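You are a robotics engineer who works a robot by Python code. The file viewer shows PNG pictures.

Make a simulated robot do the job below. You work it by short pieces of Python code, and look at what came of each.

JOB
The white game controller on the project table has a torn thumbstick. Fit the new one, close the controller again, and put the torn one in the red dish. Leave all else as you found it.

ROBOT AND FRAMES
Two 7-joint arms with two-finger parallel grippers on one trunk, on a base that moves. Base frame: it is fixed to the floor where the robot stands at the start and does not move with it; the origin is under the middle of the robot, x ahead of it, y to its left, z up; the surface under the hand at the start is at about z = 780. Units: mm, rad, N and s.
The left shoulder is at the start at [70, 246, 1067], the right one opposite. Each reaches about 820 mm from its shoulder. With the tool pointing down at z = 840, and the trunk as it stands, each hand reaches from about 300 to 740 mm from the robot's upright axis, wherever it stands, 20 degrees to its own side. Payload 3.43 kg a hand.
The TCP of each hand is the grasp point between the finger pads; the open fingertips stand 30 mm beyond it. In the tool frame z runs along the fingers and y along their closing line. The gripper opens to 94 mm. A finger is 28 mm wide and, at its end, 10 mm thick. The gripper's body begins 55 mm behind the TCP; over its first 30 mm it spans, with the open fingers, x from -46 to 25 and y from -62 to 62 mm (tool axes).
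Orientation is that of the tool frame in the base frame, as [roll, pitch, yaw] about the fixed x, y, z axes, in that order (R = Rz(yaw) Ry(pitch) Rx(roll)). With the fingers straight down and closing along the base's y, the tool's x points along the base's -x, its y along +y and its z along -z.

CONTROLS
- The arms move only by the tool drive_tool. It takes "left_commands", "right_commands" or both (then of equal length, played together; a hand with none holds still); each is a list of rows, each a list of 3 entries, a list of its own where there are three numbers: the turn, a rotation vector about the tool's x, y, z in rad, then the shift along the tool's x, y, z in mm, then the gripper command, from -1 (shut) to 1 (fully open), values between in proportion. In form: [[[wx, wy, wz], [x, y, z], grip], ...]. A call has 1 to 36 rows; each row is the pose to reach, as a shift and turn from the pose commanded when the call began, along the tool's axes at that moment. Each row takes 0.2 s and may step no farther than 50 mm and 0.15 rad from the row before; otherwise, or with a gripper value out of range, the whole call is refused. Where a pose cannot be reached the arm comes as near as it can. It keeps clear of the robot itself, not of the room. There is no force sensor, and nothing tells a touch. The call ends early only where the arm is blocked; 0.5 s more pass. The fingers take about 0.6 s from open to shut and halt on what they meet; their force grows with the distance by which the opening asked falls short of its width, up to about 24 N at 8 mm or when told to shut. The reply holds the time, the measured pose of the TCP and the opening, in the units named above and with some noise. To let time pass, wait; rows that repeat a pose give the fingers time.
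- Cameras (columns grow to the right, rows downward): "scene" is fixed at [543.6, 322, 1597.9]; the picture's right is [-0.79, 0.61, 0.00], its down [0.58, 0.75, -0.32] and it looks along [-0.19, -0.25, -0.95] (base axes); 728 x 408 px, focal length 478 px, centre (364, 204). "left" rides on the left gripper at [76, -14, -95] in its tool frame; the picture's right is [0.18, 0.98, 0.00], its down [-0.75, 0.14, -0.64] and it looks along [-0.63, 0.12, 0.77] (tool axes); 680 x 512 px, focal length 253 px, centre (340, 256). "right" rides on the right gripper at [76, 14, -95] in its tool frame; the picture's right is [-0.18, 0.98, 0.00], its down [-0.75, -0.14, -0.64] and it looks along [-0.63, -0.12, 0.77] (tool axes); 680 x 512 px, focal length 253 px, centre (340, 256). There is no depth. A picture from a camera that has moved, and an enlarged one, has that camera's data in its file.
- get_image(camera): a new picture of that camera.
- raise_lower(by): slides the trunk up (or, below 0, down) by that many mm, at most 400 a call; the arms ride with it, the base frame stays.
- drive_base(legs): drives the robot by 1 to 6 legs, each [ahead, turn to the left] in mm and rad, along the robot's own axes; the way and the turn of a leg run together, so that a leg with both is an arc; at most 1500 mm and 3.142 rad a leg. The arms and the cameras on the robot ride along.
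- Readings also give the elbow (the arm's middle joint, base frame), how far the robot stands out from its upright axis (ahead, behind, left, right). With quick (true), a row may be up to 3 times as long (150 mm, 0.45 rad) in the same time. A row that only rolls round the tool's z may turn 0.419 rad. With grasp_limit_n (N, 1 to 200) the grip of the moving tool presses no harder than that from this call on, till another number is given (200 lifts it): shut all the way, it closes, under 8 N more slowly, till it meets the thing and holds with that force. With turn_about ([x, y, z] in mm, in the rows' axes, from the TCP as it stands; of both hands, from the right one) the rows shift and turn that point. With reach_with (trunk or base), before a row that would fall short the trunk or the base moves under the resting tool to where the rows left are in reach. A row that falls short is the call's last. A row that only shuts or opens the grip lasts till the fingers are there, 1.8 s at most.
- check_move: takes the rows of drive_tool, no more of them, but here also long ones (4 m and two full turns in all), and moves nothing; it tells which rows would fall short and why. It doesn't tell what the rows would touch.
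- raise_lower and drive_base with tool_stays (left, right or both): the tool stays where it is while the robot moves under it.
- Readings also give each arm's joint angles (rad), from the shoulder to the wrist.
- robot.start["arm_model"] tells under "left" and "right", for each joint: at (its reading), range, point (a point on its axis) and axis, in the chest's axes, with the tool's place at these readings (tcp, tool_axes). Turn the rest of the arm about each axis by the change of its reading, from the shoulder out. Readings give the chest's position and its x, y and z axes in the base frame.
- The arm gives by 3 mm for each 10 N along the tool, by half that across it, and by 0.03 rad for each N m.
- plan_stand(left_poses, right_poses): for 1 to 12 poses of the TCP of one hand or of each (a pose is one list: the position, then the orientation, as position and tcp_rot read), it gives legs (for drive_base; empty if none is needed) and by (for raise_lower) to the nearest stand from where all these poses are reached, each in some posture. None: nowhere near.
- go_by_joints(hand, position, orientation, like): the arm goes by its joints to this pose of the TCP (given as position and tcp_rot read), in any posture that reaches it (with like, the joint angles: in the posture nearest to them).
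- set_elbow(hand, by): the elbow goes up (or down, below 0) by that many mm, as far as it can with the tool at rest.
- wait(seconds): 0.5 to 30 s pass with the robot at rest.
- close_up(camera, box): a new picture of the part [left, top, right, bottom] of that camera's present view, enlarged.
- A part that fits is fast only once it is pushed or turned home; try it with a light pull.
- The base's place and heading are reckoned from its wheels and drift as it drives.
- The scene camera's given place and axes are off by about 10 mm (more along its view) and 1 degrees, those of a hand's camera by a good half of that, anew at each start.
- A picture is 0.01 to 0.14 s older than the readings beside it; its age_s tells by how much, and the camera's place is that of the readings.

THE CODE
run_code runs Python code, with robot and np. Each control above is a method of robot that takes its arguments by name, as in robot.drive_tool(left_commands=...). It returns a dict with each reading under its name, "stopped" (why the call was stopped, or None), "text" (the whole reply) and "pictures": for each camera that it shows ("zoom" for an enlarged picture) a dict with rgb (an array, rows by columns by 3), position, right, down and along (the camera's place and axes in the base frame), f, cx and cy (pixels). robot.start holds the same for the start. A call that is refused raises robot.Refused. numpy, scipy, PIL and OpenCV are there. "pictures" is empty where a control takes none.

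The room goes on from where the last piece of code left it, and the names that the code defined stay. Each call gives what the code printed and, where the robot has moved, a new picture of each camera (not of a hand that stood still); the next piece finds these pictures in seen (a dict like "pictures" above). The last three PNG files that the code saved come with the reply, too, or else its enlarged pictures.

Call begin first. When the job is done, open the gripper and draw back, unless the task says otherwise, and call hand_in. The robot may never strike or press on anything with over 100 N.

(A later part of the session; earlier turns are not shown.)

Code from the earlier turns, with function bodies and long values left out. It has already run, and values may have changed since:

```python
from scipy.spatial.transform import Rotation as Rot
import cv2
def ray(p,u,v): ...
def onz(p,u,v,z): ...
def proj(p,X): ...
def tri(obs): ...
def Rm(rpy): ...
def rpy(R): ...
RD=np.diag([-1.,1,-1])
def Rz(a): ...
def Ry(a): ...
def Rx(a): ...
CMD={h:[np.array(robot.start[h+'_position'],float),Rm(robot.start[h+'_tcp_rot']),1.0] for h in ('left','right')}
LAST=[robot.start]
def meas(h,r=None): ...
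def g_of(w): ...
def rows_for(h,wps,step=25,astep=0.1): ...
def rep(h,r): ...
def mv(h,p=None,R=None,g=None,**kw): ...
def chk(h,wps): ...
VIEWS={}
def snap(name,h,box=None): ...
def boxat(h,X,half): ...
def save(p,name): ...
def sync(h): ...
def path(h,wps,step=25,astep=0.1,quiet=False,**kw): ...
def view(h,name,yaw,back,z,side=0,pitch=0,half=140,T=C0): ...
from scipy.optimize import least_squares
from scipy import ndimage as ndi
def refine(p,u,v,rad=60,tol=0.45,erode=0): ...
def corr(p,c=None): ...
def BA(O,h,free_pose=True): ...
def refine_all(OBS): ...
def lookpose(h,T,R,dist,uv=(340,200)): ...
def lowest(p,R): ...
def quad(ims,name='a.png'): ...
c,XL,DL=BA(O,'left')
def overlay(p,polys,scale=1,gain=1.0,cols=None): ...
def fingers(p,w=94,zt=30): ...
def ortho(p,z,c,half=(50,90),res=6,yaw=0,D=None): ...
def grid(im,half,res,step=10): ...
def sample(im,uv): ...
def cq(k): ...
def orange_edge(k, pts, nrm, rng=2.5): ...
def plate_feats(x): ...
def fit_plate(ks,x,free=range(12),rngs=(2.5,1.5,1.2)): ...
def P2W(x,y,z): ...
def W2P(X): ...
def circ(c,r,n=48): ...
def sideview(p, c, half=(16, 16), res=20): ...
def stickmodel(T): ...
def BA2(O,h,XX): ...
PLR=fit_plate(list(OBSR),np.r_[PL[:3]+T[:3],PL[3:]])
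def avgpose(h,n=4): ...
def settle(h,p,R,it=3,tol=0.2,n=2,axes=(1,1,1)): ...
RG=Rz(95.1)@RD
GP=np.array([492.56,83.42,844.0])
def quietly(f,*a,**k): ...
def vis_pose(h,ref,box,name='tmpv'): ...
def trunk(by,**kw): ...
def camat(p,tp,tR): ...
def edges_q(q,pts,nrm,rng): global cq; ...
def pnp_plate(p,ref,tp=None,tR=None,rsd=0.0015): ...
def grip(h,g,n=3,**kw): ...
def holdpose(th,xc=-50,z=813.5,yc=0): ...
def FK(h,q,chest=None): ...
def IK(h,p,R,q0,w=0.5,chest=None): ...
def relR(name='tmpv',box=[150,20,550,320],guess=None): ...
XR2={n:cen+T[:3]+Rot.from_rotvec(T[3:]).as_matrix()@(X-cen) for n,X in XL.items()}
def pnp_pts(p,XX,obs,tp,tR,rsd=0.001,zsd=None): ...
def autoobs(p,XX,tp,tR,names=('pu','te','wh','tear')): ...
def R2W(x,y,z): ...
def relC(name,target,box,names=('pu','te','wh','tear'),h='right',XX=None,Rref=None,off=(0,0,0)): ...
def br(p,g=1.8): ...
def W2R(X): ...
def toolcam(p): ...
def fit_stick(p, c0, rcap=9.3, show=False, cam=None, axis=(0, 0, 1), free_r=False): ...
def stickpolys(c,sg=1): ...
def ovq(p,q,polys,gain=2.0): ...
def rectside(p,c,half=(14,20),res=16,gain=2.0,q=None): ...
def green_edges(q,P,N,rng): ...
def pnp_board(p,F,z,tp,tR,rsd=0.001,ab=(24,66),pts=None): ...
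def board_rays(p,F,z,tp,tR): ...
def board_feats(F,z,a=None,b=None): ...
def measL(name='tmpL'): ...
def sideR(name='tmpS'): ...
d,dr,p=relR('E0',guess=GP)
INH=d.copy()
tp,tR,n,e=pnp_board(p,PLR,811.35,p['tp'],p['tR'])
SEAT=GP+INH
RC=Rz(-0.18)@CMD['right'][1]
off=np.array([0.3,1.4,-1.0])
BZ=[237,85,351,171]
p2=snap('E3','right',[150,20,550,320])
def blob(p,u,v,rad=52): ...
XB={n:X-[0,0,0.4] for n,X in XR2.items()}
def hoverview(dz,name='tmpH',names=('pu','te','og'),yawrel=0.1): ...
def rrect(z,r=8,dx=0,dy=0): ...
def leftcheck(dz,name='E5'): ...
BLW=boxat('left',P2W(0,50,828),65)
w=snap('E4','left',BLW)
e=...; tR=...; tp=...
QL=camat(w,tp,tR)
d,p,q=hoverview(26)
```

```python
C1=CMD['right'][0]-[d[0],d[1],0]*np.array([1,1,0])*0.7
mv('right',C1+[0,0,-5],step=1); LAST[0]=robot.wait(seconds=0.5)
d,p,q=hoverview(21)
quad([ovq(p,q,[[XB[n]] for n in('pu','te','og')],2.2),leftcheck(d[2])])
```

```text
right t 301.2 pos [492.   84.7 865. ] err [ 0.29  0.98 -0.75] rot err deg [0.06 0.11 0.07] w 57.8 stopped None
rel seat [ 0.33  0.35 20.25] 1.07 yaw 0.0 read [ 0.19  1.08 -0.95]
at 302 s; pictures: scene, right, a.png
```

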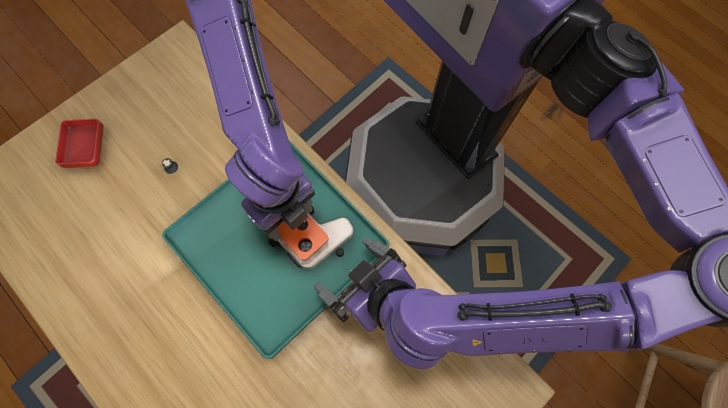

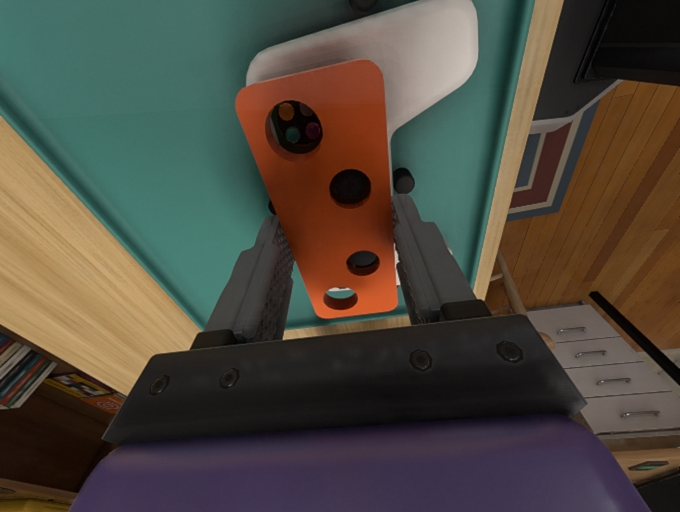

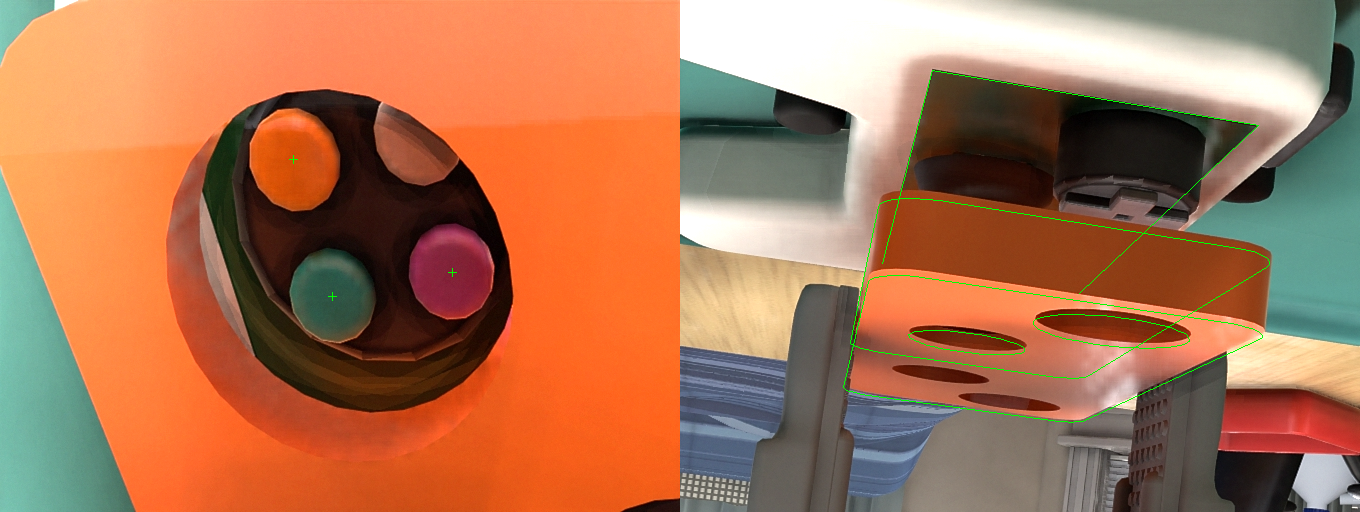

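```python
def blob(p,u,v,rad=62):
    g=cv2.GaussianBlur(p['rgb'].astype(np.float32),(0,0),0.8).max(2); th=np.linspace(0,2*np.pi,48,endpoint=False)
    for it in range(3):
        r=np.linspace(28,rad,69); pts=[]
        for t in th:
            val=ndi.map_coordinates(g,[v+r*np.sin(t)-.5,u+r*np.cos(t)-.5],order=1); dd=ndi.gaussian_filter1d(val,1.5,order=1); i=np.argmin(dd); pts.append([u+r[i]*np.cos(t),v+r[i]*np.sin(t)])
        pts=np.array(pts)
        s=least_squares(lambda x:np.hypot((pts[:,0]-x[0])/x[2],(pts[:,1]-x[1])/x[3]+x[4]*(pts[:,0]-x[0]))-1,[u,v,44,48,0],loss='cauchy',f_scale=0.02); u,v=s.x[:2]
    return np.array([u,v])
ims=[]
for dz in(14,8,3):
    t=CMD['right'][0]-np.array([d[0],d[1],0])*0.6; t[2]=SEAT[2]+1.0+dz
    mv('right',t,step=1,quiet=True); LAST[0]=robot.wait(seconds=0.5)
    d,p,q=hoverview(dz); ims+=[ovq(p,q,[[XB[n]] for n in('pu','te','og')],2.2),leftcheck(d[2])]
    if d[2]>dz+1.8: break
quad(ims)
```

```text
rel seat [ 0.24  0.23 14.43] 0.91 yaw 0.01 read [ 0.17  1.7  -0.76]
rel seat [ 0.32 -0.02  9.08] 0.88 yaw 0.05 read [ 1.11  0.16 -0.16]
rel seat [-0.39  0.19  4.42] 1.81 yaw 0.01 read [ 1.1  -0.04  0.34]
at 308 s; pictures: scene, right, a.png
```

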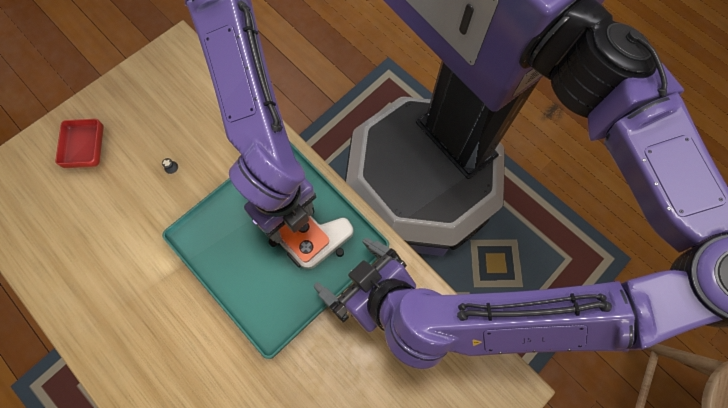

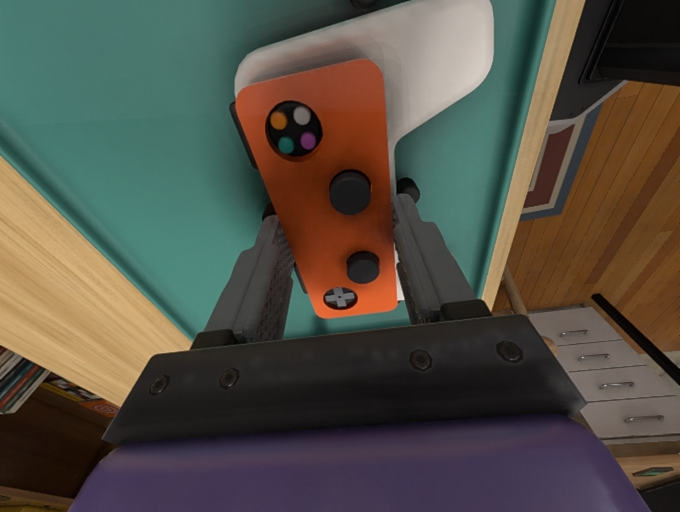

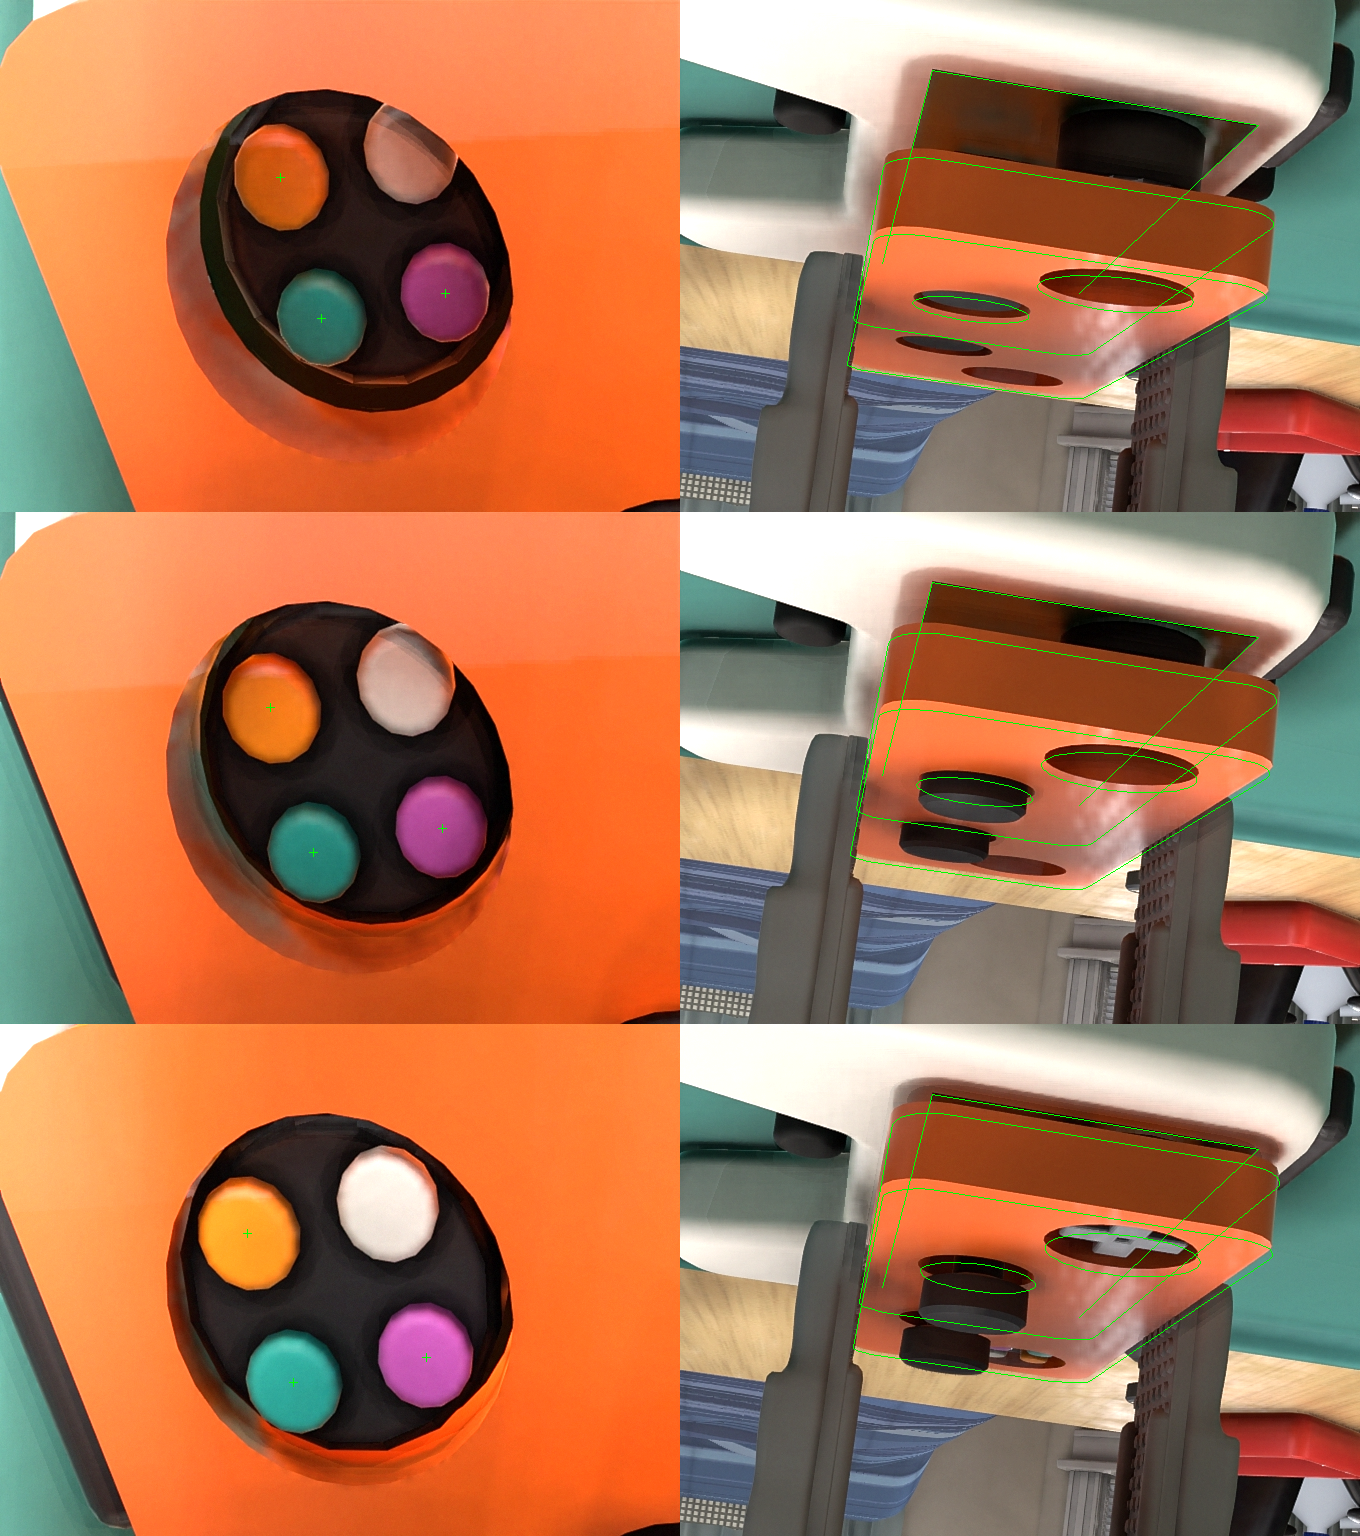

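```python
ims=[]; C2=CMD['right'][0]+Rz(5.1)@[0.2,-0.1,0]
for dz in(-2,-6,0,3):
    t=C2.copy(); t[2]=SEAT[2]+1.0+dz
    mv('right',t,step=1,quiet=True); LAST[0]=robot.wait(seconds=0.5)
    print(dz,end=' '); d,p,q=hoverview(0); ims+=[leftcheck(0)]
t[2]=SEAT[2]+1.0-3; mv('right',t,step=1)
quad(ims)
```

```text
-2 rel seat [ 0.1  -0.21  0.6 ] 1.75 yaw 0.02 read [0.39 1.14 1.34]
-6 rel seat [ 0.08 -0.22  0.61] 1.7 yaw 0.02 read [0.39 1.14 5.34]
0 rel seat [ 0.09 -0.22  0.61] 1.76 yaw 0.03 read [ 0.39  1.14 -0.66]
3 rel seat [-0.29 -0.59  2.27] 2.58 yaw 0.05 read [ 0.79  0.24 -1.26]
right t 316.2 pos [491.9  84.7 845.5] err [0.49 1.44 2.74] rot err deg [ 0.07 -0.02  0.07] w 57.8 stopped None
at 316 s; pictures: scene, right, a.png
```

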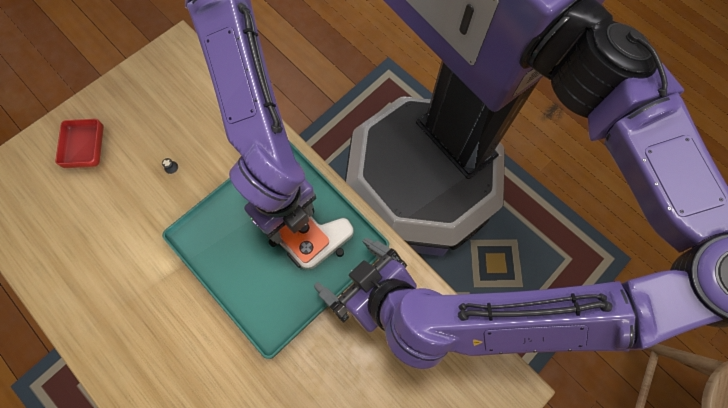

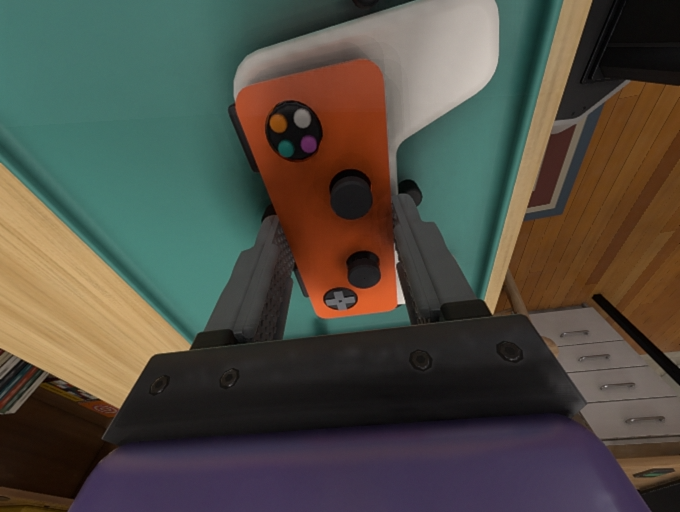

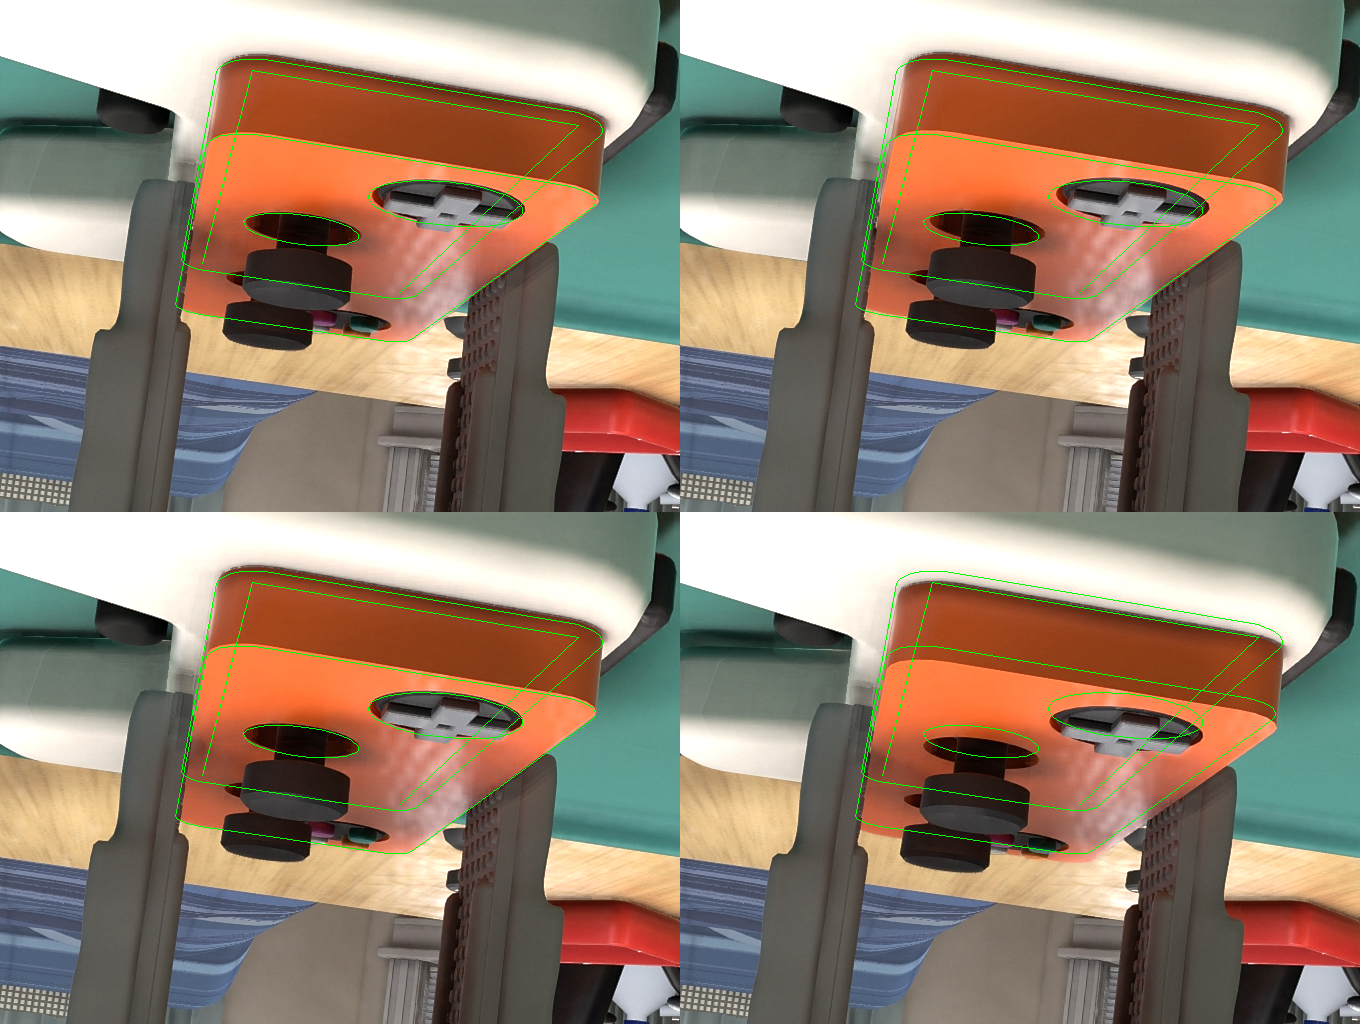

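```python
t[2]=SEAT[2]+1.0-0.5; mv('right',t,step=1,quiet=True)
grip('right',g_of(63),2); grip('right',g_of(76),2)
mv('right',t+[0,0,40],step=8); LAST[0]=robot.wait(seconds=0.5)
p=snap('F1','right',[170,60,510,316])
tp,tR,n,e=pnp_plate(p,PLR,tp=p['tp']); q=camat(p,tp,tR); o=autoobs(p,XR2,tp,tR,('pu','te','wh'))
for k in o: print(k,'button offset in plate frame',Rz(-5.1)@(onz(q,*o[k],XR2[k][2])-XR2[k]))
w=snap('F2','left',BLW)
quad([ovq(p,q,[circ(R2W(-10,s*24,834.5),9.3) for s in(-1,1)]+[[XR2['dp']]],1.6),br(w,1.4)])
mv('left',[470,260,930],Rz(-85)@Ry(-20)@RD); mv('left',[480,340,960],Rz(-45)@RD)
```

```text
right t 317.8 pos [491.9  82.9 845.1] err [ 0.49 -0.36 -0.16] rot err deg [ 0.07 -0.02  0.07] w 62.8 stopped None
right t 318.6 pos [492.  83. 845.] err [ 0.59 -0.26 -0.26] rot err deg [ 0.07 -0.02  0.07] w 75.7 stopped None
right t 320.1 pos [492.3  84.1 885.1] err [ 0.89  0.84 -0.16] rot err deg [ 0.07 -0.02 -0.05] w 75.7 stopped None
pu button offset in plate frame [-0.15 -0.01  0.  ]
te button offset in plate frame [-0.14  0.04  0.  ]
wh button offset in plate frame [-0.23  0.    0.  ]
left t 321.9 pos [467.  262.2 930.8] err [-3.   2.2  0.8] rot err deg [-0.33 -0.12  0.09] w 93.8 stopped None
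left t 323.9 pos [479.5 341.6 959.6] err [-0.5  1.6 -0.4] rot err deg [0.15 0.02 0.05] w 93.8 stopped None
at 324 s; pictures: scene, right, left, a.png
```

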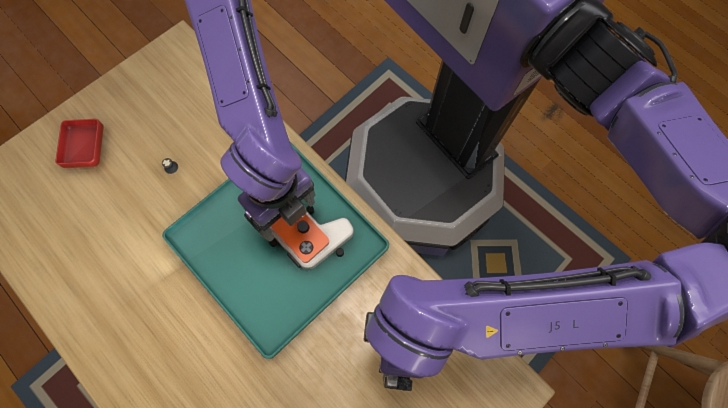

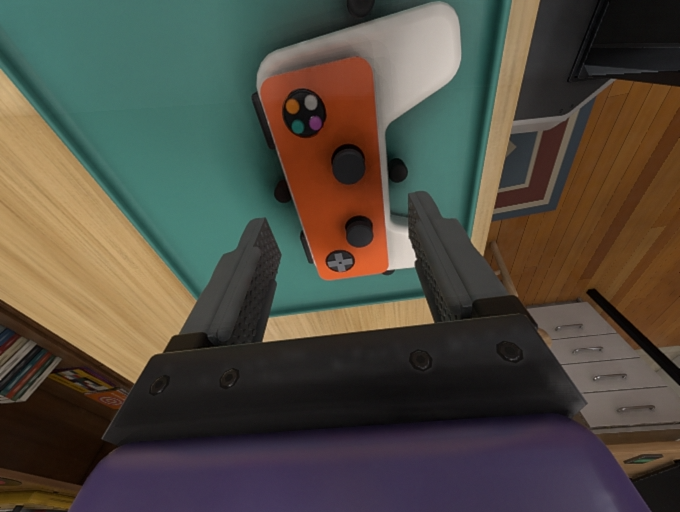

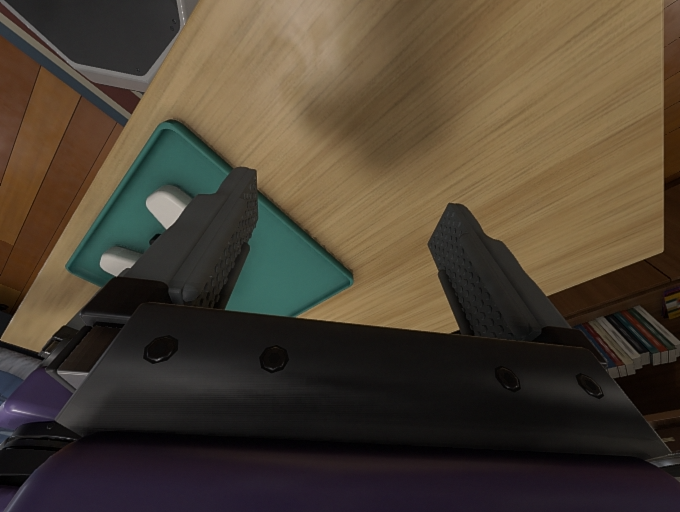

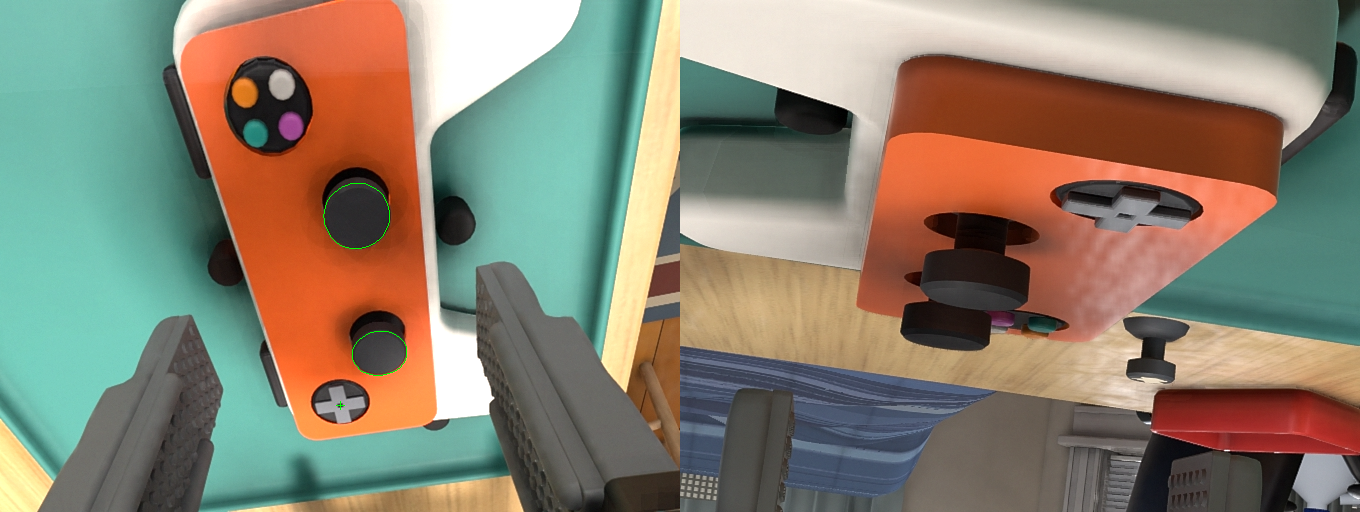

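```python
RT=Rz(0)@Ry(-20)@RD
wp=[([510,40,930],None,None),([560,-150,930],Rz(20)@Ry(-10)@RD,None),([640,-270,900],RT,None)]
chk('right',wp+[([715,-285,860],RT,None),([715,-285,825],RT,None)])
path('right',wp,astep=0.12); LAST[0]=robot.wait(seconds=0.5)
a=snap('K1','right',boxat('right',[715,-285,790],100))
mv('right',[680,-290,910],Rz(0)@Ry(-10)@RD); LAST[0]=robot.wait(seconds=0.5)
b=snap('K2','right',boxat('right',[715,-285,790],100))
quad([br(a,1.4),br(b,1.4)])
```

```text
every row is in reach
right t 328.5 pos [ 638.2 -270.2  899.5] err [-1.8 -0.2 -0.5] rot err deg [ 0.09  0.18 -0.06] w 75.7 stopped None
right t 330.1 pos [ 681.4 -290.8  910. ] err [ 1.4 -0.8  0. ] rot err deg [ 0.09  0.26 -0.08] w 75.7 stopped None
at 331 s; pictures: scene, right, a.png
```

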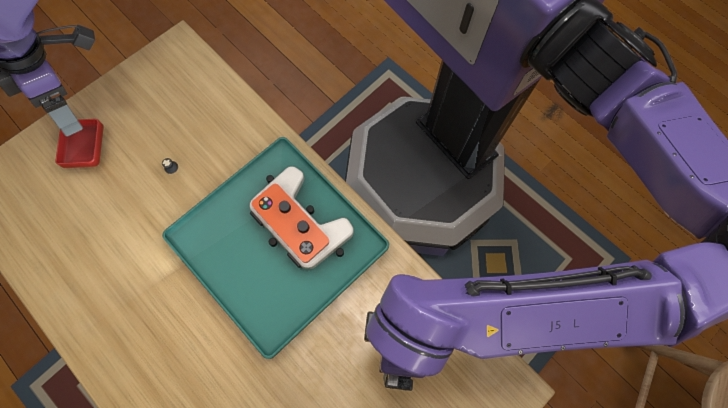

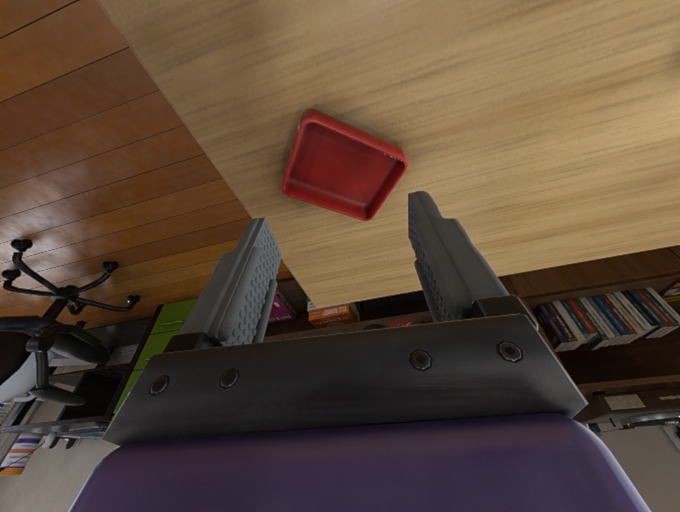

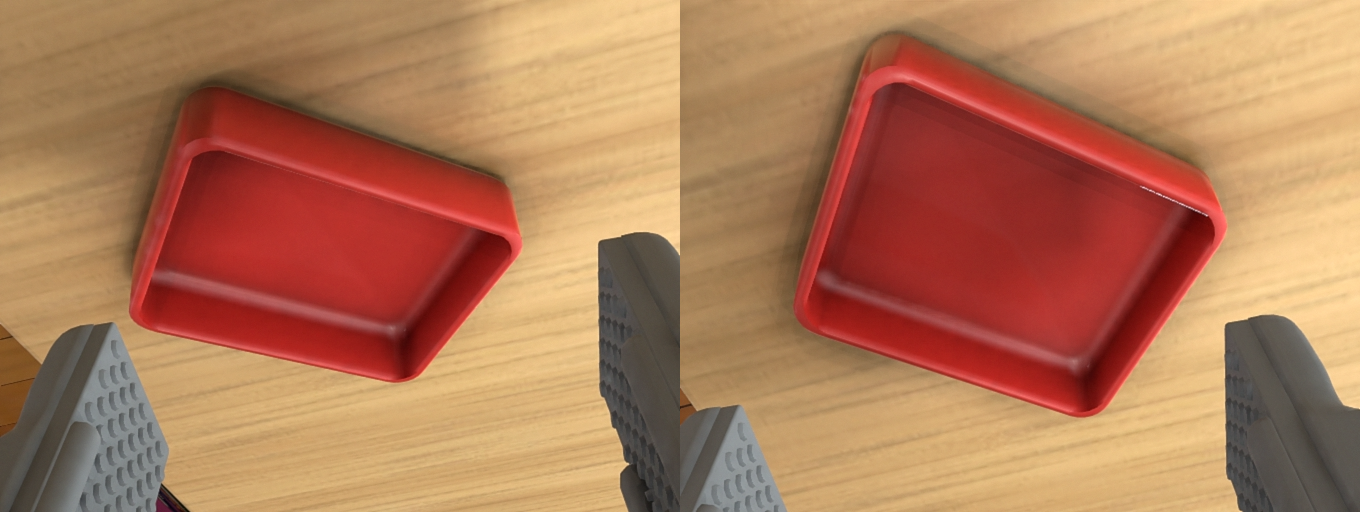

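```python
qa,qb=corr(VIEWS['K1']),corr(VIEWS['K2'])
cs=[]
for ua,ub in[((196,147),(197,77)),((516,238),(541,222)),((408,378),(412,412)),((135,319),(121,319))]:
    X,e=tri([(qa,*ua),(qb,*ub)]); print(X,e); cs.append(X)
print('floor',tri([(qa,395,329),(qb,398,363)]))
cs=np.array(cs); DC=cs.mean(0); print(DC,np.linalg.norm(cs-np.roll(cs,1,0),axis=1),np.degrees(np.arctan2(*(cs[3]-cs[0])[[1,0]])))
for yaw in(0,-25):
  for th in(10,20):
    R=Rz(yaw)@Ry(-th)@RD; tip=np.array([DC[0],DC[1],785+22-5]); print(yaw,th,end=' ')
    chk('right',[(tip-R@[0,0,24]+[0,0,40],R,None),(tip-R@[0,0,24],R,None)])
```

```text
[ 658.53 -305.25  799.69] [0.11 0.11]
[ 707.48 -234.86  796.45] [0.64 0.64]
[ 759.5  -270.91  798.02] [0.32 0.32]
[ 712.21 -341.81  797.45] [0.51 0.51]
floor (array([ 753.26, -272.81,  782.68]), array([0.41, 0.41]))
[ 709.43 -288.21  797.9 ] [64.99 85.8  63.31 85.23] -34.2583284331648
0 10 every row is in reach
0 20 every row is in reach
-25 10 every row is in reach
-25 20 every row is in reach
at 331 s; pictures: scene
```

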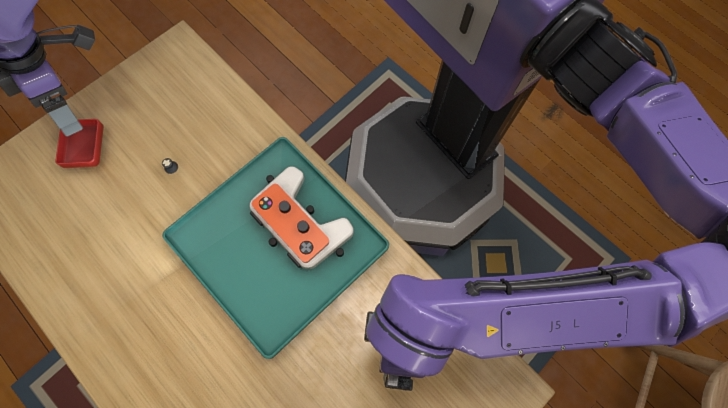

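```python
RT=Rz(-30)@Ry(-12)@RD
TT=np.array([600,-149.5,802.0]); pg=TT-[0,0,3.3]-RT@[0,0,23.5]
chk('right',[(pg+[0,0,70],RT,None),(pg,None,None)])
mv('right',pg+[0,0,70],RT,g_of(38)); mv('right',pg+[0,0,25],step=12); LAST[0]=robot.wait(seconds=0.5)
p=snap('M1','right',[280,160,400,250]); q=camat(p,p['tp'],p['tR'])
u,v=proj(q,TT); a=refine(p,u,v,90,0.35); X=onz(q,a[0],a[1],802); print(a,X)
save(ovq(p,q,stickpolys(X,-1),1.6),'a.png')
```

```text
every row is in reach
right t 332.6 pos [ 596.2 -146.9  892.3] err [0.43 0.16 0.61] rot err deg [-0.04  0.12 -0.02] w 37.5 stopped None
right t 334.0 pos [ 596.5 -146.9  847.4] err [0.73 0.16 0.71] rot err deg [-0.09  0.02 -0.02] w 37.5 stopped None
(np.float64(322.79489291598026), np.float64(274.7105736109031), np.int64(6677)) [ 601.67 -151.06  802.  ]
at 335 s; pictures: scene, right, a.png
```

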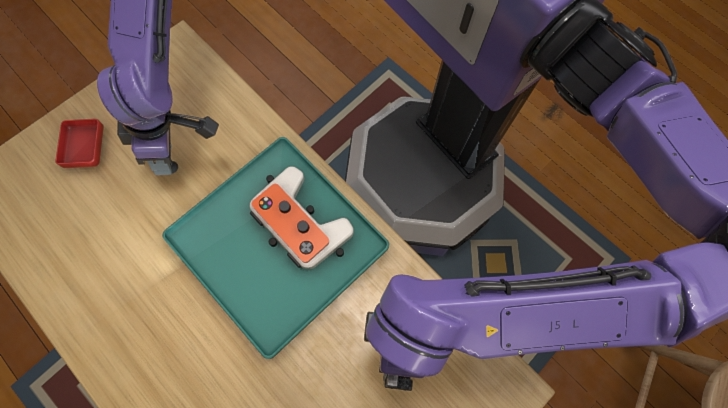

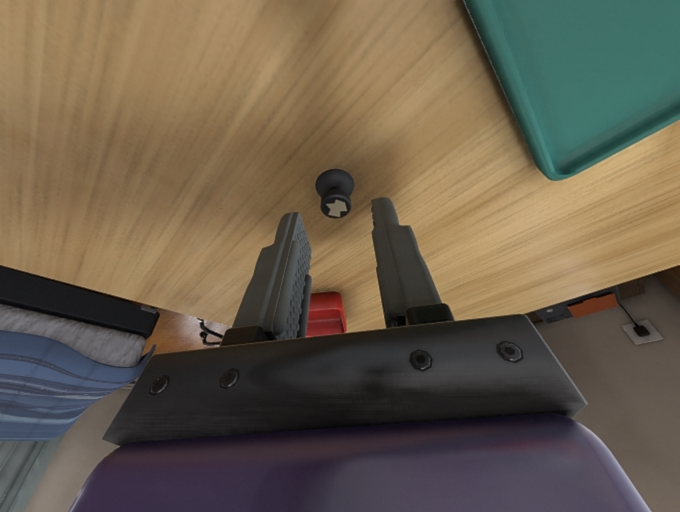

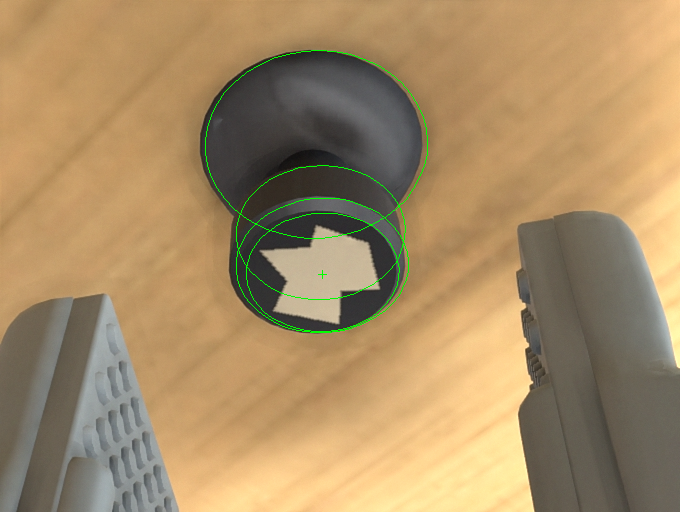

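```python
X=onz(q,317,274.5,802); pg=X-[0,0,3.3]-RT@[0,0,23.5]-[0.5,0.2,0]
mv('right',pg,step=6)
grip('right',g_of(25),1); grip('right',-1,4,grasp_limit_n=15)
p1=snap('M2','right',[280,170,400,260])
mv('right',pg+[0,0,55],step=10)
pd=np.array([DC[0],DC[1],782.6+22])-[0,0,3.3]-RT@[0,0,23.5]
mv('right',pd+[0,0,50],step=20); mv('right',pd+[0,0,8],step=8); LAST[0]=robot.wait(seconds=0.5)
p2=snap('M3','right',[220,110,460,290])
quad([br(p1,1.5),br(p2,1.5)])
```

```text
right t 335.9 pos [ 597.2 -148.3  820.4] err [ 0.71  0.95 -1.29] rot err deg [-0.04  0.12 -0.02] w 37.5 stopped None
right t 336.5 pos [ 597.2 -148.3  820. ] err [ 0.71  0.95 -1.69] rot err deg [-0.04  0.12 -0.02] w 24.8 stopped None
right t 337.9 pos [ 597.4 -148.2  820. ] err [ 0.91  1.05 -1.69] rot err deg [-0.04  0.12 -0.02] w 18.0 stopped None
right t 339.6 pos [ 596.  -148.1  876.8] err [-0.49  1.15  0.11] rot err deg [-0.04  0.12 -0.02] w 18.0 stopped None
right t 342.0 pos [ 706.3 -284.4  875.1] err [1.1  1.36 0.81] rot err deg [-0.04  0.12 -0.02] w 18.0 stopped None
right t 343.7 pos [ 705.  -284.5  832. ] err [-0.2   1.26 -0.29] rot err deg [-0.13  0.17 -0.04] w 18.0 stopped None
at 344 s; pictures: scene, right, a.png
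```

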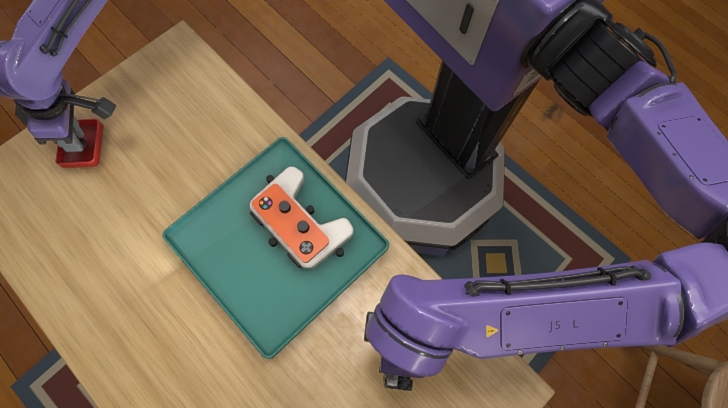

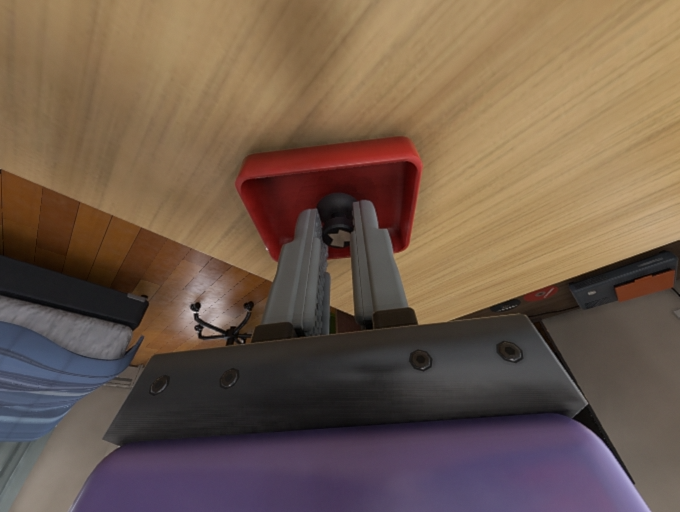

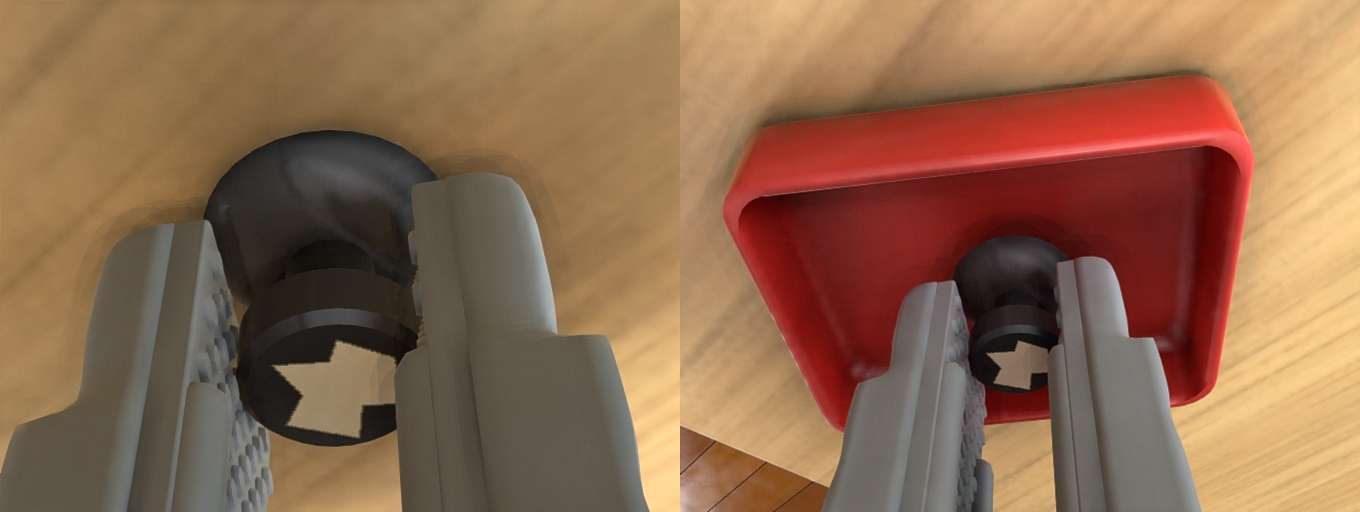

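```python
mv('right',pd+[0,0,-1],step=1.5)
grip('right',g_of(24),2); grip('right',g_of(36),2)
mv('right',pd+[0,0,35],step=8); mv('right',pd+[-30,15,90],g=1.0,step=15); LAST[0]=robot.wait(seconds=0.5)
a=snap('Z1','right',boxat('right',[DC[0],DC[1],790],85))
mv('right',[450,-250,1000],RD,astep=0.1); mv('left',[450,350,1000],Rz(-20)@RD)
LAST[0]=robot.wait(seconds=2)
b=robot.close_up(camera='scene',box=[235,155,365,280])['pictures']['zoom']; c_=robot.close_up(camera='scene',box=[20,105,150,180])['pictures']['zoom']
save(br(a,1.4),'a.png'); save(np.vstack([b['rgb'],c_['rgb']]),'b.png')
print(LAST[0]['text'])
```

```text
right t 345.8 pos [ 705.1 -286.   824.5] err [-0.1  -0.24  1.21] rot err deg [-0.09  0.02 -0.02] w 18.0 stopped None
right t 346.5 pos [ 705.3 -285.8  822.5] err [ 0.1  -0.04 -0.79] rot err deg [-0.09  0.02 -0.02] w 23.8 stopped None
right t 347.3 pos [ 705.5 -285.7  822.3] err [ 0.3   0.06 -0.99] rot err deg [-0.04  0.12 -0.02] w 35.8 stopped None
right t 348.7 pos [ 705.6 -284.4  859. ] err [ 0.4   1.36 -0.29] rot err deg [-0.09  0.02 -0.02] w 35.8 stopped None
right t 350.2 pos [ 675.2 -270.7  914. ] err [ 0.    0.06 -0.29] rot err deg [-0.09  0.02 -0.02] w 94.2 stopped None
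right t 353.3 pos [ 449.2 -249.8  999.7] err [-0.8  0.2 -0.3] rot err deg [ 0.09 -0.4  -0.21] w 94.2 stopped None
left t 354.8 pos [ 448.9  351.6 1001.1] err [-1.1  1.6  1.1] rot err deg [-0.11 -0.02 -0.2 ] w 93.8 stopped None
time: 356.8
left_position: [449.2, 351.6, 1001.2]
left_tcp_rot: [-3.14, 0.001, 2.789]
left_grip_width: 93.8
left_joint angles: [2.567, 1.211, 0.771, 1.911, -0.581, -1.979, 0.873]
left_elbow: [150.8, 507.5, 1159.9]
right_position: [448.2, -250.1, 999.2]
right_tcp_rot: [-3.14, 0.006, 3.136]
right_grip_width: 94.2
right_joint angles: [2.686, 0.824, 0.593, 1.976, -0.487, -1.587, 1.192]
right_elbow: [180.9, -447.6, 1247.4]
trunk travel left (down, up): [-651.0, 189.0]
robot x, y, heading: [1.2, 1.3, -0.002]
stands out: [505.0, 272.0, 585.0, 528.0]
chest position: [-0.1, -0.4, 1074.1]
chest axes: [[1.0, 0.0, -0.0001], [0.0, 1.0, 0.0], [0.0001, 0.0, 1.0]]
at 357 s; pictures: scene, right, left, a.png, b.png
```

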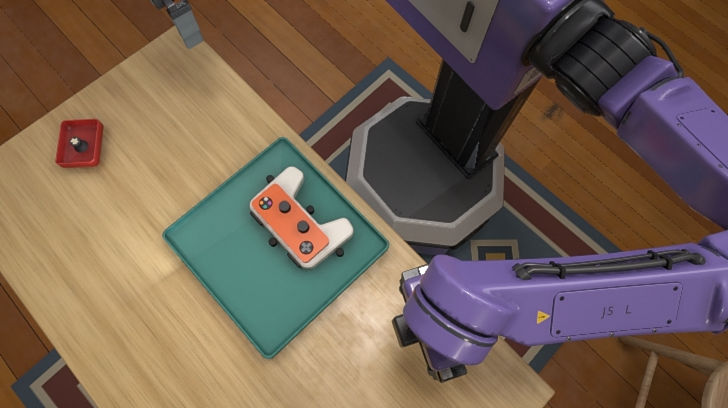

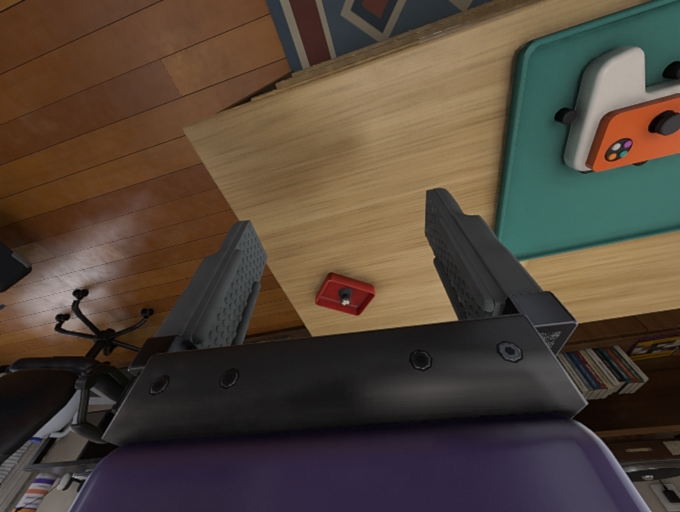

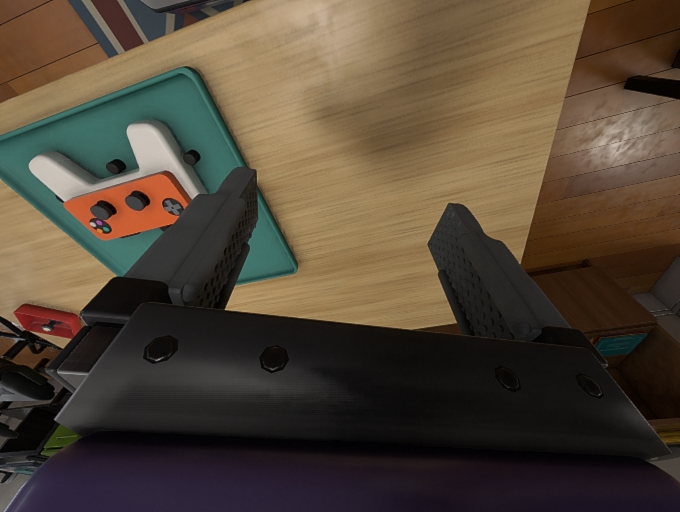

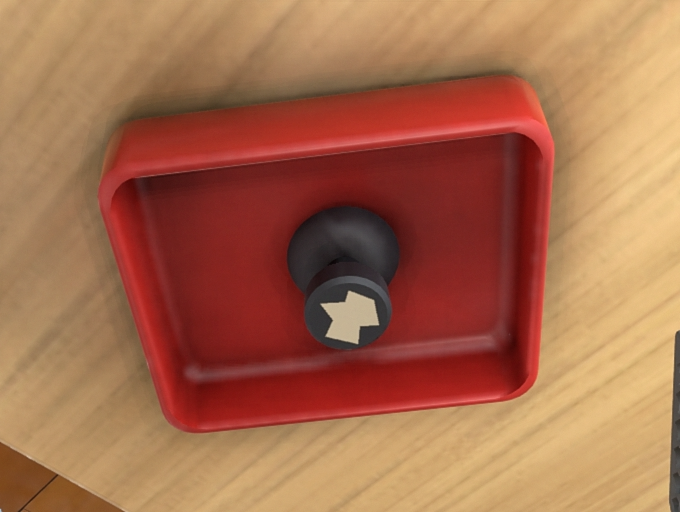

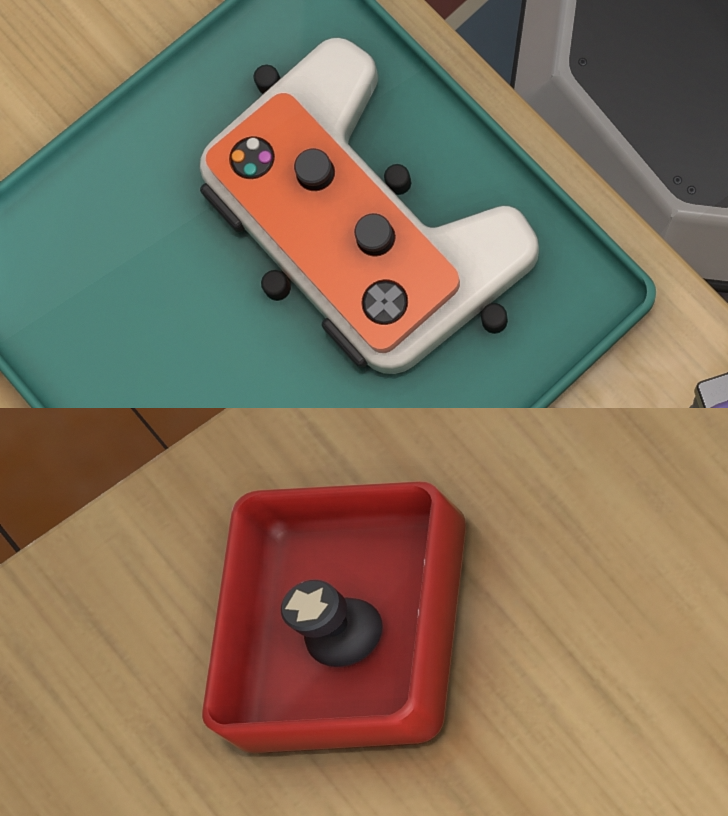

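Request:
hand_in()

```text
Handed in.
```

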